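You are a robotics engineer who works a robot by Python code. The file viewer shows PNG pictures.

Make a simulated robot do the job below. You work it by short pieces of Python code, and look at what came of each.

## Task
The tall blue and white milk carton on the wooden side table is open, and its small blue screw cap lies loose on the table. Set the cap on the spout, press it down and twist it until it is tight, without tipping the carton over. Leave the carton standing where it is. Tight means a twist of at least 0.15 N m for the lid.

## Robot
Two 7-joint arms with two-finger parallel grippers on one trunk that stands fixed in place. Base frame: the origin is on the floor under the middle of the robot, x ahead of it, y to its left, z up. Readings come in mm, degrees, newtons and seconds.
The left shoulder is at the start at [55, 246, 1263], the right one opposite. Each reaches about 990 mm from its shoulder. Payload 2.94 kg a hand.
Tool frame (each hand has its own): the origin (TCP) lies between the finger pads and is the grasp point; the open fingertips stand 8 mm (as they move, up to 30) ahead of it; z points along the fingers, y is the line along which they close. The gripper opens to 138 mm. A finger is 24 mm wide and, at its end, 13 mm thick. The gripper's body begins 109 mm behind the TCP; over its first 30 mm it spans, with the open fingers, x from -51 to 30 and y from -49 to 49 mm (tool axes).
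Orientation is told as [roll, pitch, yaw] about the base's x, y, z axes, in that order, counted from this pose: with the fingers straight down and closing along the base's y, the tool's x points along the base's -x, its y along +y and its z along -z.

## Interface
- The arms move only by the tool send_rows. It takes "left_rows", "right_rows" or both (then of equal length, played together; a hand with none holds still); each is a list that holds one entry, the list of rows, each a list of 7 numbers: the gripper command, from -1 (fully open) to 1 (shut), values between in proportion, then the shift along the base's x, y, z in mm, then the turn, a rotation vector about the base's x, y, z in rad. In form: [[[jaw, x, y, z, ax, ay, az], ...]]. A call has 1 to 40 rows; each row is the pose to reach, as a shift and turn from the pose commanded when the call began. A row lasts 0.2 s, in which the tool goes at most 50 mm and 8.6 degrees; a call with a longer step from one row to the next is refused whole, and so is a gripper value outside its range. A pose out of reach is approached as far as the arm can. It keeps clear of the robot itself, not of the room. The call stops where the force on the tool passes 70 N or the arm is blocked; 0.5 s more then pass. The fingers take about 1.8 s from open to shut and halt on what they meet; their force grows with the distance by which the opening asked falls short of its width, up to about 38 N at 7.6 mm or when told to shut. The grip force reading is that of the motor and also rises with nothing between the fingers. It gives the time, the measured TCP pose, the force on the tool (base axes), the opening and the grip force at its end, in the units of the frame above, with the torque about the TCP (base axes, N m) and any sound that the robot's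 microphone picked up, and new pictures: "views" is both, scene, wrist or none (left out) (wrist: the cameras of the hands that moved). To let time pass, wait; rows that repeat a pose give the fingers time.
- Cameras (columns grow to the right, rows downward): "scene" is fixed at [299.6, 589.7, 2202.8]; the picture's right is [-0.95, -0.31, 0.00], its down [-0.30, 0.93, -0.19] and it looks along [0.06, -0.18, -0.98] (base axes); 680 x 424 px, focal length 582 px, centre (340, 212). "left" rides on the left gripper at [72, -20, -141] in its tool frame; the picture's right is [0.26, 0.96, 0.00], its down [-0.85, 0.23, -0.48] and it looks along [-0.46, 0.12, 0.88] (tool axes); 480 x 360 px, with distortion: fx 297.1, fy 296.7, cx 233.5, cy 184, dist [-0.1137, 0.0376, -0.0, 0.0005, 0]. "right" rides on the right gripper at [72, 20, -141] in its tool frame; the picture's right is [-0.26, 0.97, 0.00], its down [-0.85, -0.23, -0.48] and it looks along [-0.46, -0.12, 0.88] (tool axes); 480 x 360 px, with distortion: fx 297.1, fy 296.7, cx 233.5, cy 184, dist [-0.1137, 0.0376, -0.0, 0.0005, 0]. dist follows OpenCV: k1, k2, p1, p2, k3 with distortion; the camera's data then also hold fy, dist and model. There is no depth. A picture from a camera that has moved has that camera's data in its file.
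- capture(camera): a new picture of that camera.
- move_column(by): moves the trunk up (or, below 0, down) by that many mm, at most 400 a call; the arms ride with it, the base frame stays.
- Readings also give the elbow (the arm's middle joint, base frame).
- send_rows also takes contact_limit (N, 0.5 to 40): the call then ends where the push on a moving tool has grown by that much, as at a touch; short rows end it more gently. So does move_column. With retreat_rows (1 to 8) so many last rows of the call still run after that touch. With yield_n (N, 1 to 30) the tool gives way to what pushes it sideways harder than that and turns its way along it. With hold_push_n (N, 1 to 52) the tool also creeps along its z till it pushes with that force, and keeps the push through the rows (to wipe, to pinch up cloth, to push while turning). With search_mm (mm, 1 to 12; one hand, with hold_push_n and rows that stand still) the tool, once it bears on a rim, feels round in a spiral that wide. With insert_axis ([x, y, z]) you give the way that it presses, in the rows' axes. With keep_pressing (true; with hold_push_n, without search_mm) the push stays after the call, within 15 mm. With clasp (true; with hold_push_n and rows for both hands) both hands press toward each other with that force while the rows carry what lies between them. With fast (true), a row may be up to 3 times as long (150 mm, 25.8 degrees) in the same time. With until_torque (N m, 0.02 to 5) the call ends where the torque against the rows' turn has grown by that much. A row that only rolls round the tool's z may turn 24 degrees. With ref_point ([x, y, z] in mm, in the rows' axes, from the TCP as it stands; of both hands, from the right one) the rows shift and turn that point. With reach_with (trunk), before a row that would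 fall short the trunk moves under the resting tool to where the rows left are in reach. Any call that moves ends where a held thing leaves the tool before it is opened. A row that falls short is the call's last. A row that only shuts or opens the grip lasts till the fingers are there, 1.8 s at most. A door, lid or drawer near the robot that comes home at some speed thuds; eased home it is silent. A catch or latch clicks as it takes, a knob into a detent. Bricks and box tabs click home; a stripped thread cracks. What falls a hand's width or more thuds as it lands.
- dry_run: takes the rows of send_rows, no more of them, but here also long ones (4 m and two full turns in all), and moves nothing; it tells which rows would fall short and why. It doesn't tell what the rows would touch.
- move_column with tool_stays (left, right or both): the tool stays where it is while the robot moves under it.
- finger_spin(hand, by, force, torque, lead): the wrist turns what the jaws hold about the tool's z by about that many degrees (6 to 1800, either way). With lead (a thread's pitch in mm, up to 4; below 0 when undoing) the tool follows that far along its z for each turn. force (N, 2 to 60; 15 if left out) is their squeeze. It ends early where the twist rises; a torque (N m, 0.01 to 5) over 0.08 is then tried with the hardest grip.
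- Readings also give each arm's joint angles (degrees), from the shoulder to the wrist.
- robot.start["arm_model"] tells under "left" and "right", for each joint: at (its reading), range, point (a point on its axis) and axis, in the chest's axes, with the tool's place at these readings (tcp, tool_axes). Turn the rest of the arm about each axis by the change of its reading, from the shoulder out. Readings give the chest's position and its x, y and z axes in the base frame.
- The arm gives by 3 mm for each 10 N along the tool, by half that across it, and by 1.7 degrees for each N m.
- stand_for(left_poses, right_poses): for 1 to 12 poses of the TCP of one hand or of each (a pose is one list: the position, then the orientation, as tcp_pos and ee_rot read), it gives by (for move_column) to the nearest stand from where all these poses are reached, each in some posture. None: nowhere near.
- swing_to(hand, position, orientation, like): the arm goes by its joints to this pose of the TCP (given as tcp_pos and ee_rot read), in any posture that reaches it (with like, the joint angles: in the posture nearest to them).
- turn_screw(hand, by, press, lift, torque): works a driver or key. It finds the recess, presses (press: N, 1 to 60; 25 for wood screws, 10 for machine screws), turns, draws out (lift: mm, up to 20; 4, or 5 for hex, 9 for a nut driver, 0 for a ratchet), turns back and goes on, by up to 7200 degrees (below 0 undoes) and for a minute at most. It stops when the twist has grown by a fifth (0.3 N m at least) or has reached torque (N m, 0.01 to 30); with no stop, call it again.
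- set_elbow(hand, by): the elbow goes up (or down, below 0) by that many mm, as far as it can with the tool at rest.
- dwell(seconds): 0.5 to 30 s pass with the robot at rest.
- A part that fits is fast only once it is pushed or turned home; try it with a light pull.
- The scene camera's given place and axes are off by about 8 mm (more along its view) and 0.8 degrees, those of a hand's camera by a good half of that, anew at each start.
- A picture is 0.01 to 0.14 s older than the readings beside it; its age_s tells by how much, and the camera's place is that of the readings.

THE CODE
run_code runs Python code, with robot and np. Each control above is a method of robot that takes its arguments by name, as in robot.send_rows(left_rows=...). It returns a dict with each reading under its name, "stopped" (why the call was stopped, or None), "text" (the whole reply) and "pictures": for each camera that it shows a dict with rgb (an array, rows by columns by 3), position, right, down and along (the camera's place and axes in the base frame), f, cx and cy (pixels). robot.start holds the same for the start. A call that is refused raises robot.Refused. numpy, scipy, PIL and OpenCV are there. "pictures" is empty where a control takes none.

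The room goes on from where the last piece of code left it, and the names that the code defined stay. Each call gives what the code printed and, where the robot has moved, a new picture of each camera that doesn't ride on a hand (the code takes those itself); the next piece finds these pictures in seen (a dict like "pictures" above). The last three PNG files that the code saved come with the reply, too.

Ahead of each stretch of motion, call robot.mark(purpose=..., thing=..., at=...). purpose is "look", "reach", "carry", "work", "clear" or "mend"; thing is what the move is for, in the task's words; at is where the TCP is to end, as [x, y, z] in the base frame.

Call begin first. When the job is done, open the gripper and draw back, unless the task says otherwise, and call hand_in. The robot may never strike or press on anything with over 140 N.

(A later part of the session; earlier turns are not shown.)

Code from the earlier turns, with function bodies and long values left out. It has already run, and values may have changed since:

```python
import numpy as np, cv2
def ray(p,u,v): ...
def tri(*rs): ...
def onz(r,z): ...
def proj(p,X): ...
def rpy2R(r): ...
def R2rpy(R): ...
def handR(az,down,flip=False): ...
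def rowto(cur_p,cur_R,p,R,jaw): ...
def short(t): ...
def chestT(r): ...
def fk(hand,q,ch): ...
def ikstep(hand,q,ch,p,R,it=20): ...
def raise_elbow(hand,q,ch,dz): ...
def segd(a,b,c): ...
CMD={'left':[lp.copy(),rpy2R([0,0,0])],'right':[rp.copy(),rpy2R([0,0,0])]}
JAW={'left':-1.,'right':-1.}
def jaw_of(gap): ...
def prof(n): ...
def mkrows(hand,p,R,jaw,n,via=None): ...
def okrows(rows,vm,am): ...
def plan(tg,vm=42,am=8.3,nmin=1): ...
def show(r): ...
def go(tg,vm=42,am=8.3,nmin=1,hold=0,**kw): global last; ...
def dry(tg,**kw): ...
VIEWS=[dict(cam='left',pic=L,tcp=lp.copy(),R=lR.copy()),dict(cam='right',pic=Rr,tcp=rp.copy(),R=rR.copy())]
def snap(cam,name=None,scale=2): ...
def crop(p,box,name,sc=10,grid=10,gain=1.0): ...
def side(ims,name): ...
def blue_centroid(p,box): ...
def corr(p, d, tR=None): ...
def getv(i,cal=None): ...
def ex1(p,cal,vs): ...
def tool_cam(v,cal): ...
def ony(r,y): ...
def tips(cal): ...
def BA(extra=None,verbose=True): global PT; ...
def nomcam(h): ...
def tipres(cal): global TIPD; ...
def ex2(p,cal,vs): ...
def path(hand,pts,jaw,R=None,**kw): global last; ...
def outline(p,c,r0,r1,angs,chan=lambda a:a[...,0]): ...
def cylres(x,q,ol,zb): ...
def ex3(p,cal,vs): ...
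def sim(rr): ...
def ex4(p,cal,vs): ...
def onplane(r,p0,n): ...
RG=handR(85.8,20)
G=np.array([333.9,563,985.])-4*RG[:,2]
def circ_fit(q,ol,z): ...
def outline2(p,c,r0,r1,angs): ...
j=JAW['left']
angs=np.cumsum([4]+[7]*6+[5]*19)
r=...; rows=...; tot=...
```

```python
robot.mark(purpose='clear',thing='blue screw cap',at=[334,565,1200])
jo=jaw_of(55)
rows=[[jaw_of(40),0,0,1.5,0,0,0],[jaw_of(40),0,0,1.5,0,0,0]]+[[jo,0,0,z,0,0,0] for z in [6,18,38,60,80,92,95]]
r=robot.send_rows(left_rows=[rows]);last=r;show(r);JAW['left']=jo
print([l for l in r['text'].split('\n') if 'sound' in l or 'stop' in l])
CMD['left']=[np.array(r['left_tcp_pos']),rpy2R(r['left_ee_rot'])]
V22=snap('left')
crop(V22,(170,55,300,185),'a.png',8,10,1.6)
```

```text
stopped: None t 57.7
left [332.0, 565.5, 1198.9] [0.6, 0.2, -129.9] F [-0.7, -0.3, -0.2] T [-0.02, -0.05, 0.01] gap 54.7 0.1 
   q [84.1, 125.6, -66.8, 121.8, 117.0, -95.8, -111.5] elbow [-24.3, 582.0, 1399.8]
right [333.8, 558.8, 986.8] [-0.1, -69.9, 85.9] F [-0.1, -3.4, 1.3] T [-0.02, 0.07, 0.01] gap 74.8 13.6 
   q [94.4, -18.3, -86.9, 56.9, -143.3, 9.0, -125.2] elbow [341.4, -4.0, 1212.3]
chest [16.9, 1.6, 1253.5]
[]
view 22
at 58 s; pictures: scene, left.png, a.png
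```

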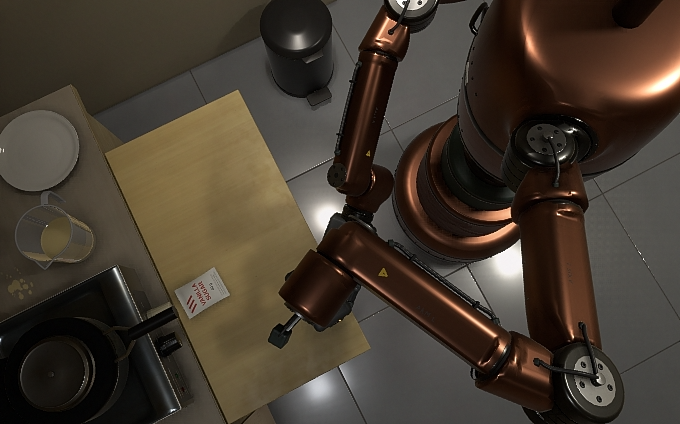

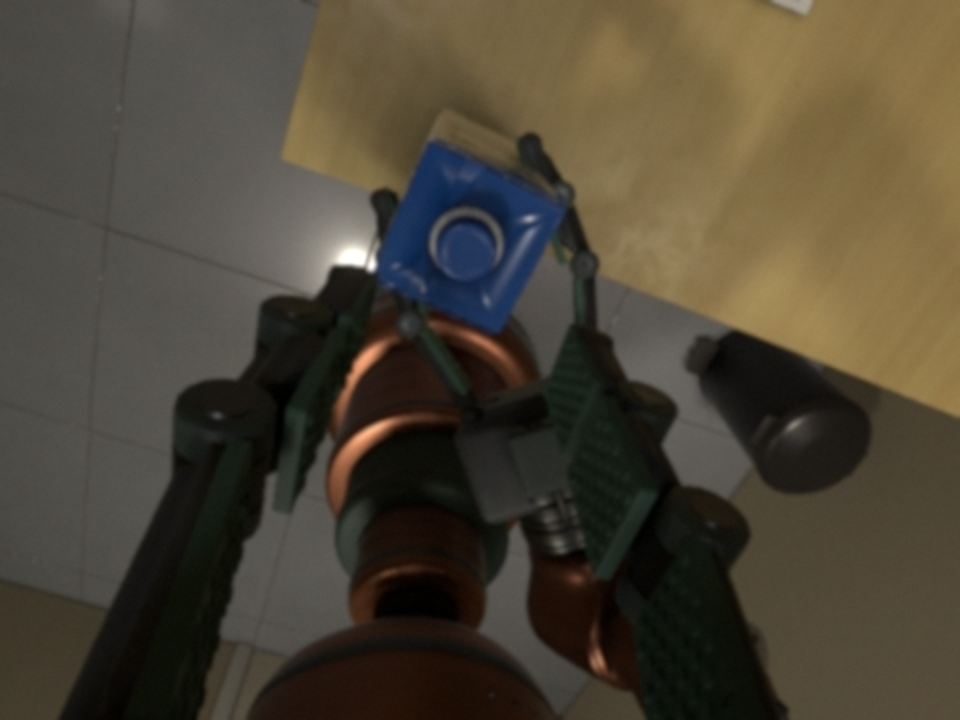

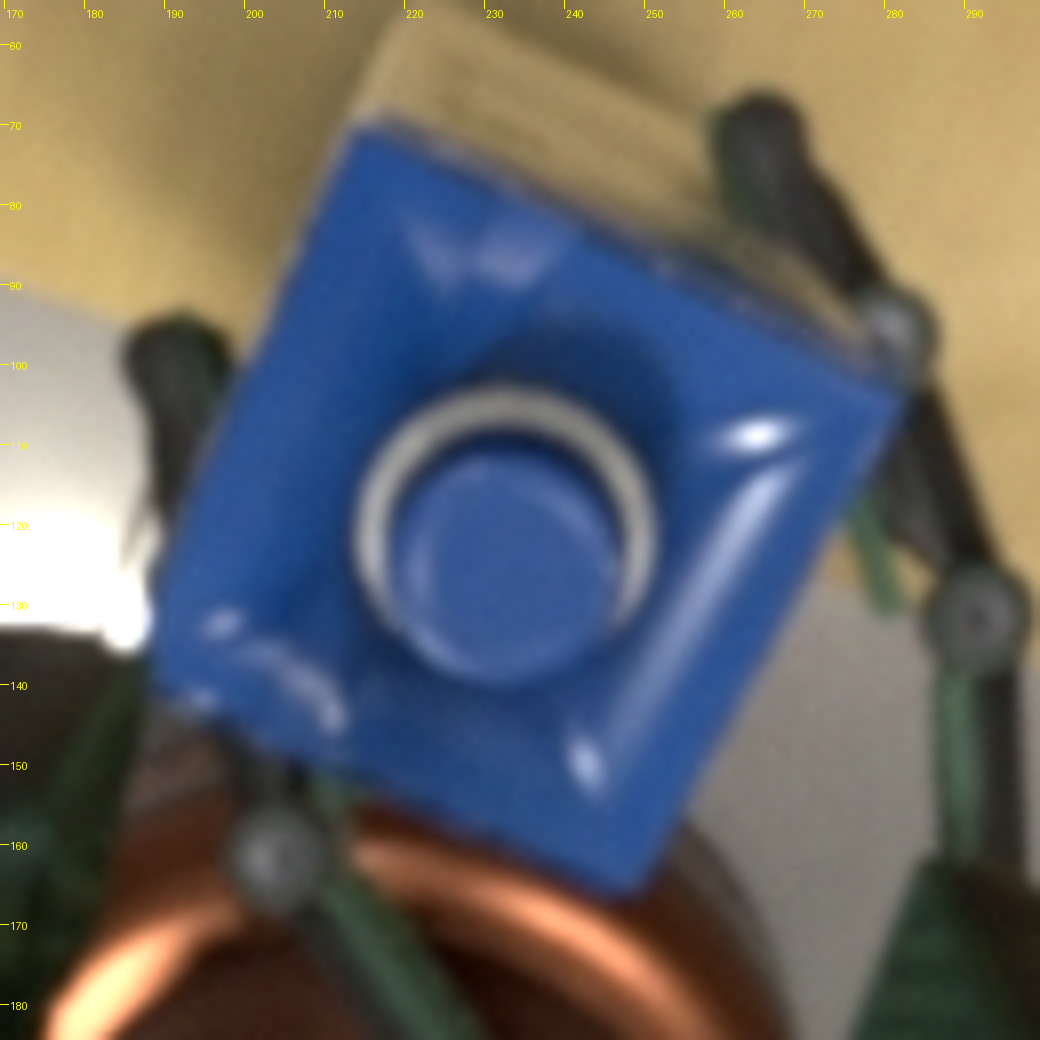

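```python
pe=np.array([324.,430,1085])
robot.mark(purpose='clear',thing='milk carton',at=[float(v) for v in pe])
rr=plan({'right':dict(p=pe,R=CMD['right'][1],jaw=-1,via=G-70*RG[:,2])},vm=32)['right']
rows=[[jaw_of(82),0,0,0,0,0,0],[jaw_of(115),0,0,0,0,0,0]]+rr
t=robot.dry_run(right_rows=[rows])['text'];print(t)
if 'every row' in t:
    r=robot.send_rows(right_rows=[rows]);last=r;show(r)
    print([l for l in r['text'].split('\n') if 'sound' in l or 'stop' in l])
    V23=snap('left');V24=snap('right')
    v=getv(len(VIEWS)-2)
    print('flange now',circ_fit(v,outline2(V23,(232.7,121),16,23,np.arange(160,385,10)),1070.5),'before',PT['flange'])
    uv=proj(getv(len(VIEWS)-1),[334,563,1075]).astype(int)
    crop(V24,(uv[0]-60,uv[1]-40,uv[0]+60,uv[1]+40),'a.png',9,10,2.2)
```

```text
every row is in reach
stopped: None t 61.2
left [332.0, 565.6, 1198.5] [0.6, 0.1, -129.9] F [0.2, 0.2, 0.8] T [-0.02, -0.02, -0.01] gap 54.7 0.1 
   q [84.1, 125.6, -66.8, 121.7, 117.0, -95.8, -111.5] elbow [-24.3, 582.0, 1399.8]
right [323.3, 430.0, 1085.9] [-0.1, -69.8, 85.9] F [-0.9, -0.7, 0.0] T [0.0, -0.03, 0.0] gap 137.7 0.0 
   q [91.9, 5.5, -76.7, 95.4, -143.9, 27.3, -126.2] elbow [417.3, -137.0, 1245.7]
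chest [16.9, 1.7, 1253.5]
[]
view 23
view 24
flange now (array([334.08, 562.35,  16.53]), np.float64(0.08)) before [ 333.81143789  563.01710562 1069.12522148]
at 61 s; pictures: scene, left.png, right.png, a.png
```

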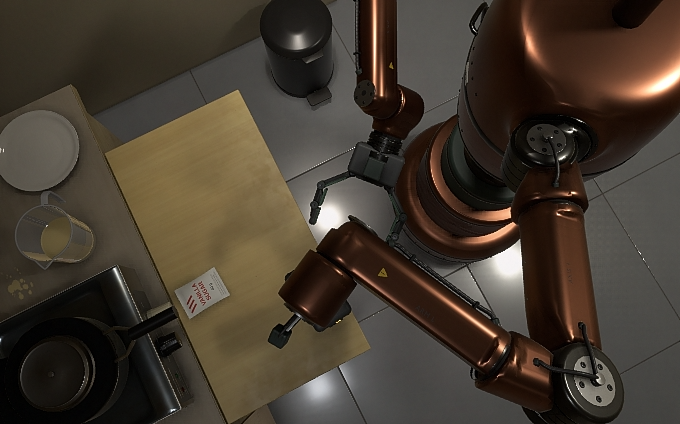

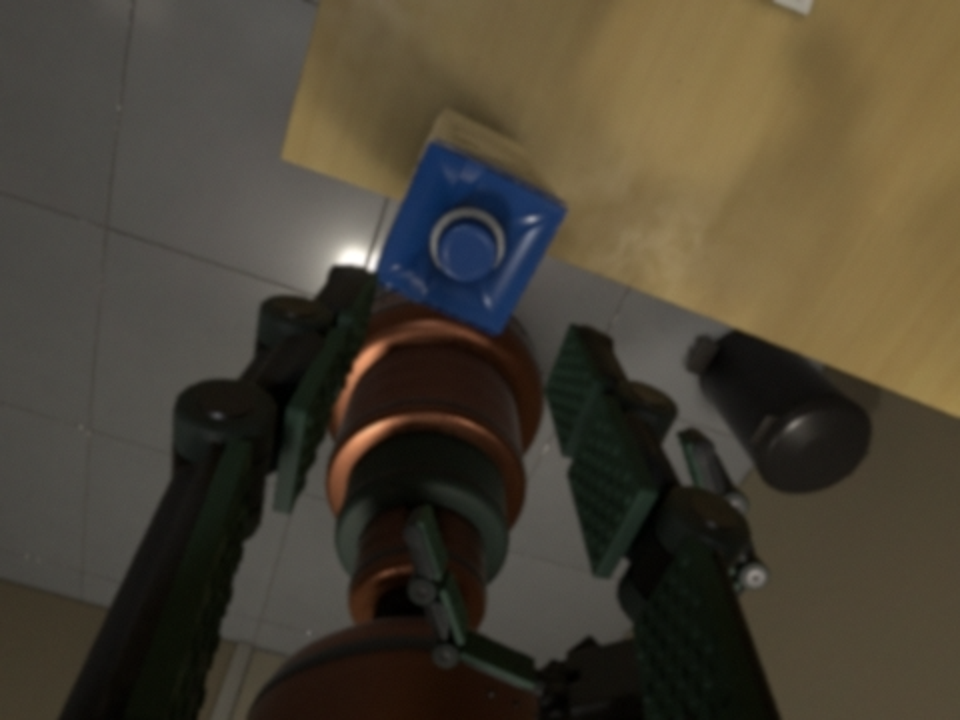

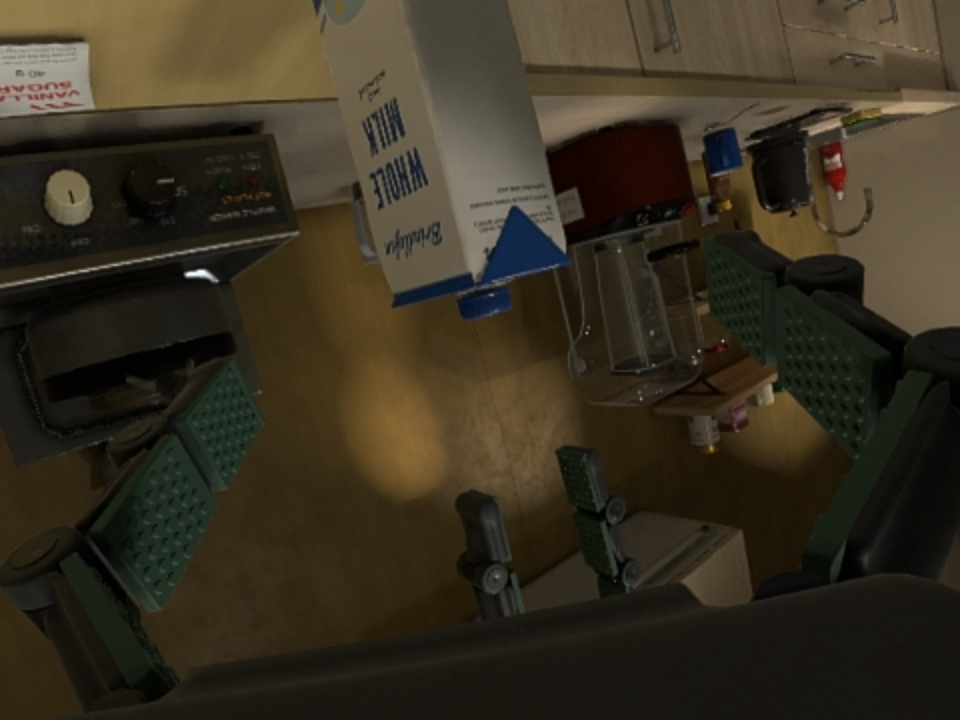

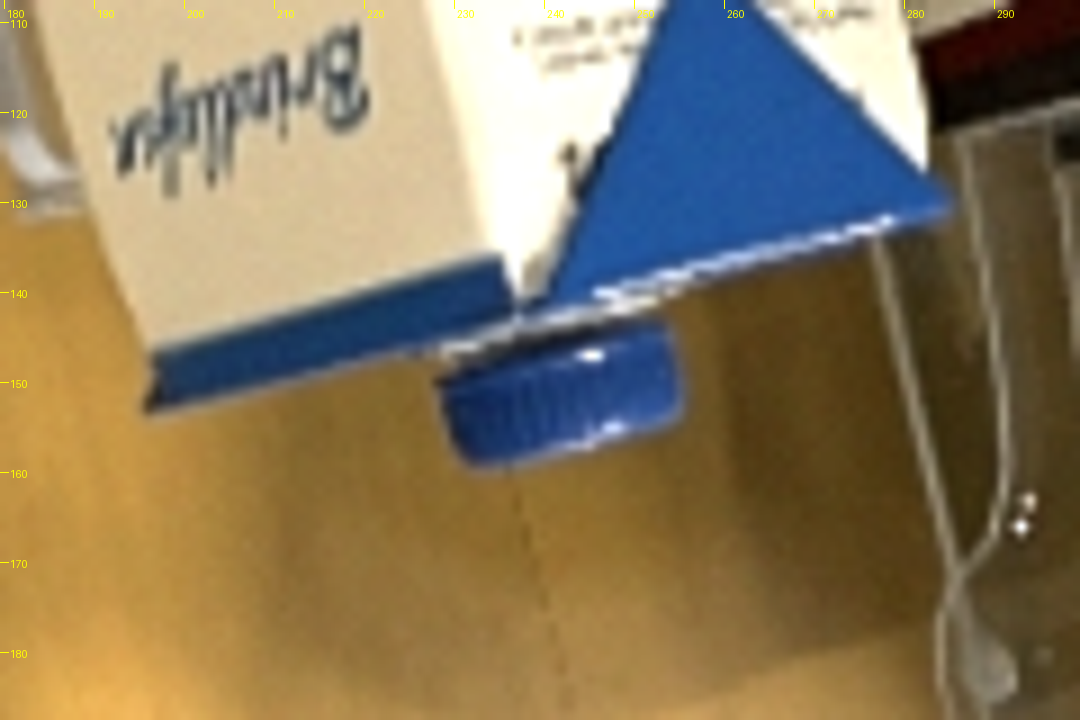

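Request:
hand_in()

```text
Handed in.
```

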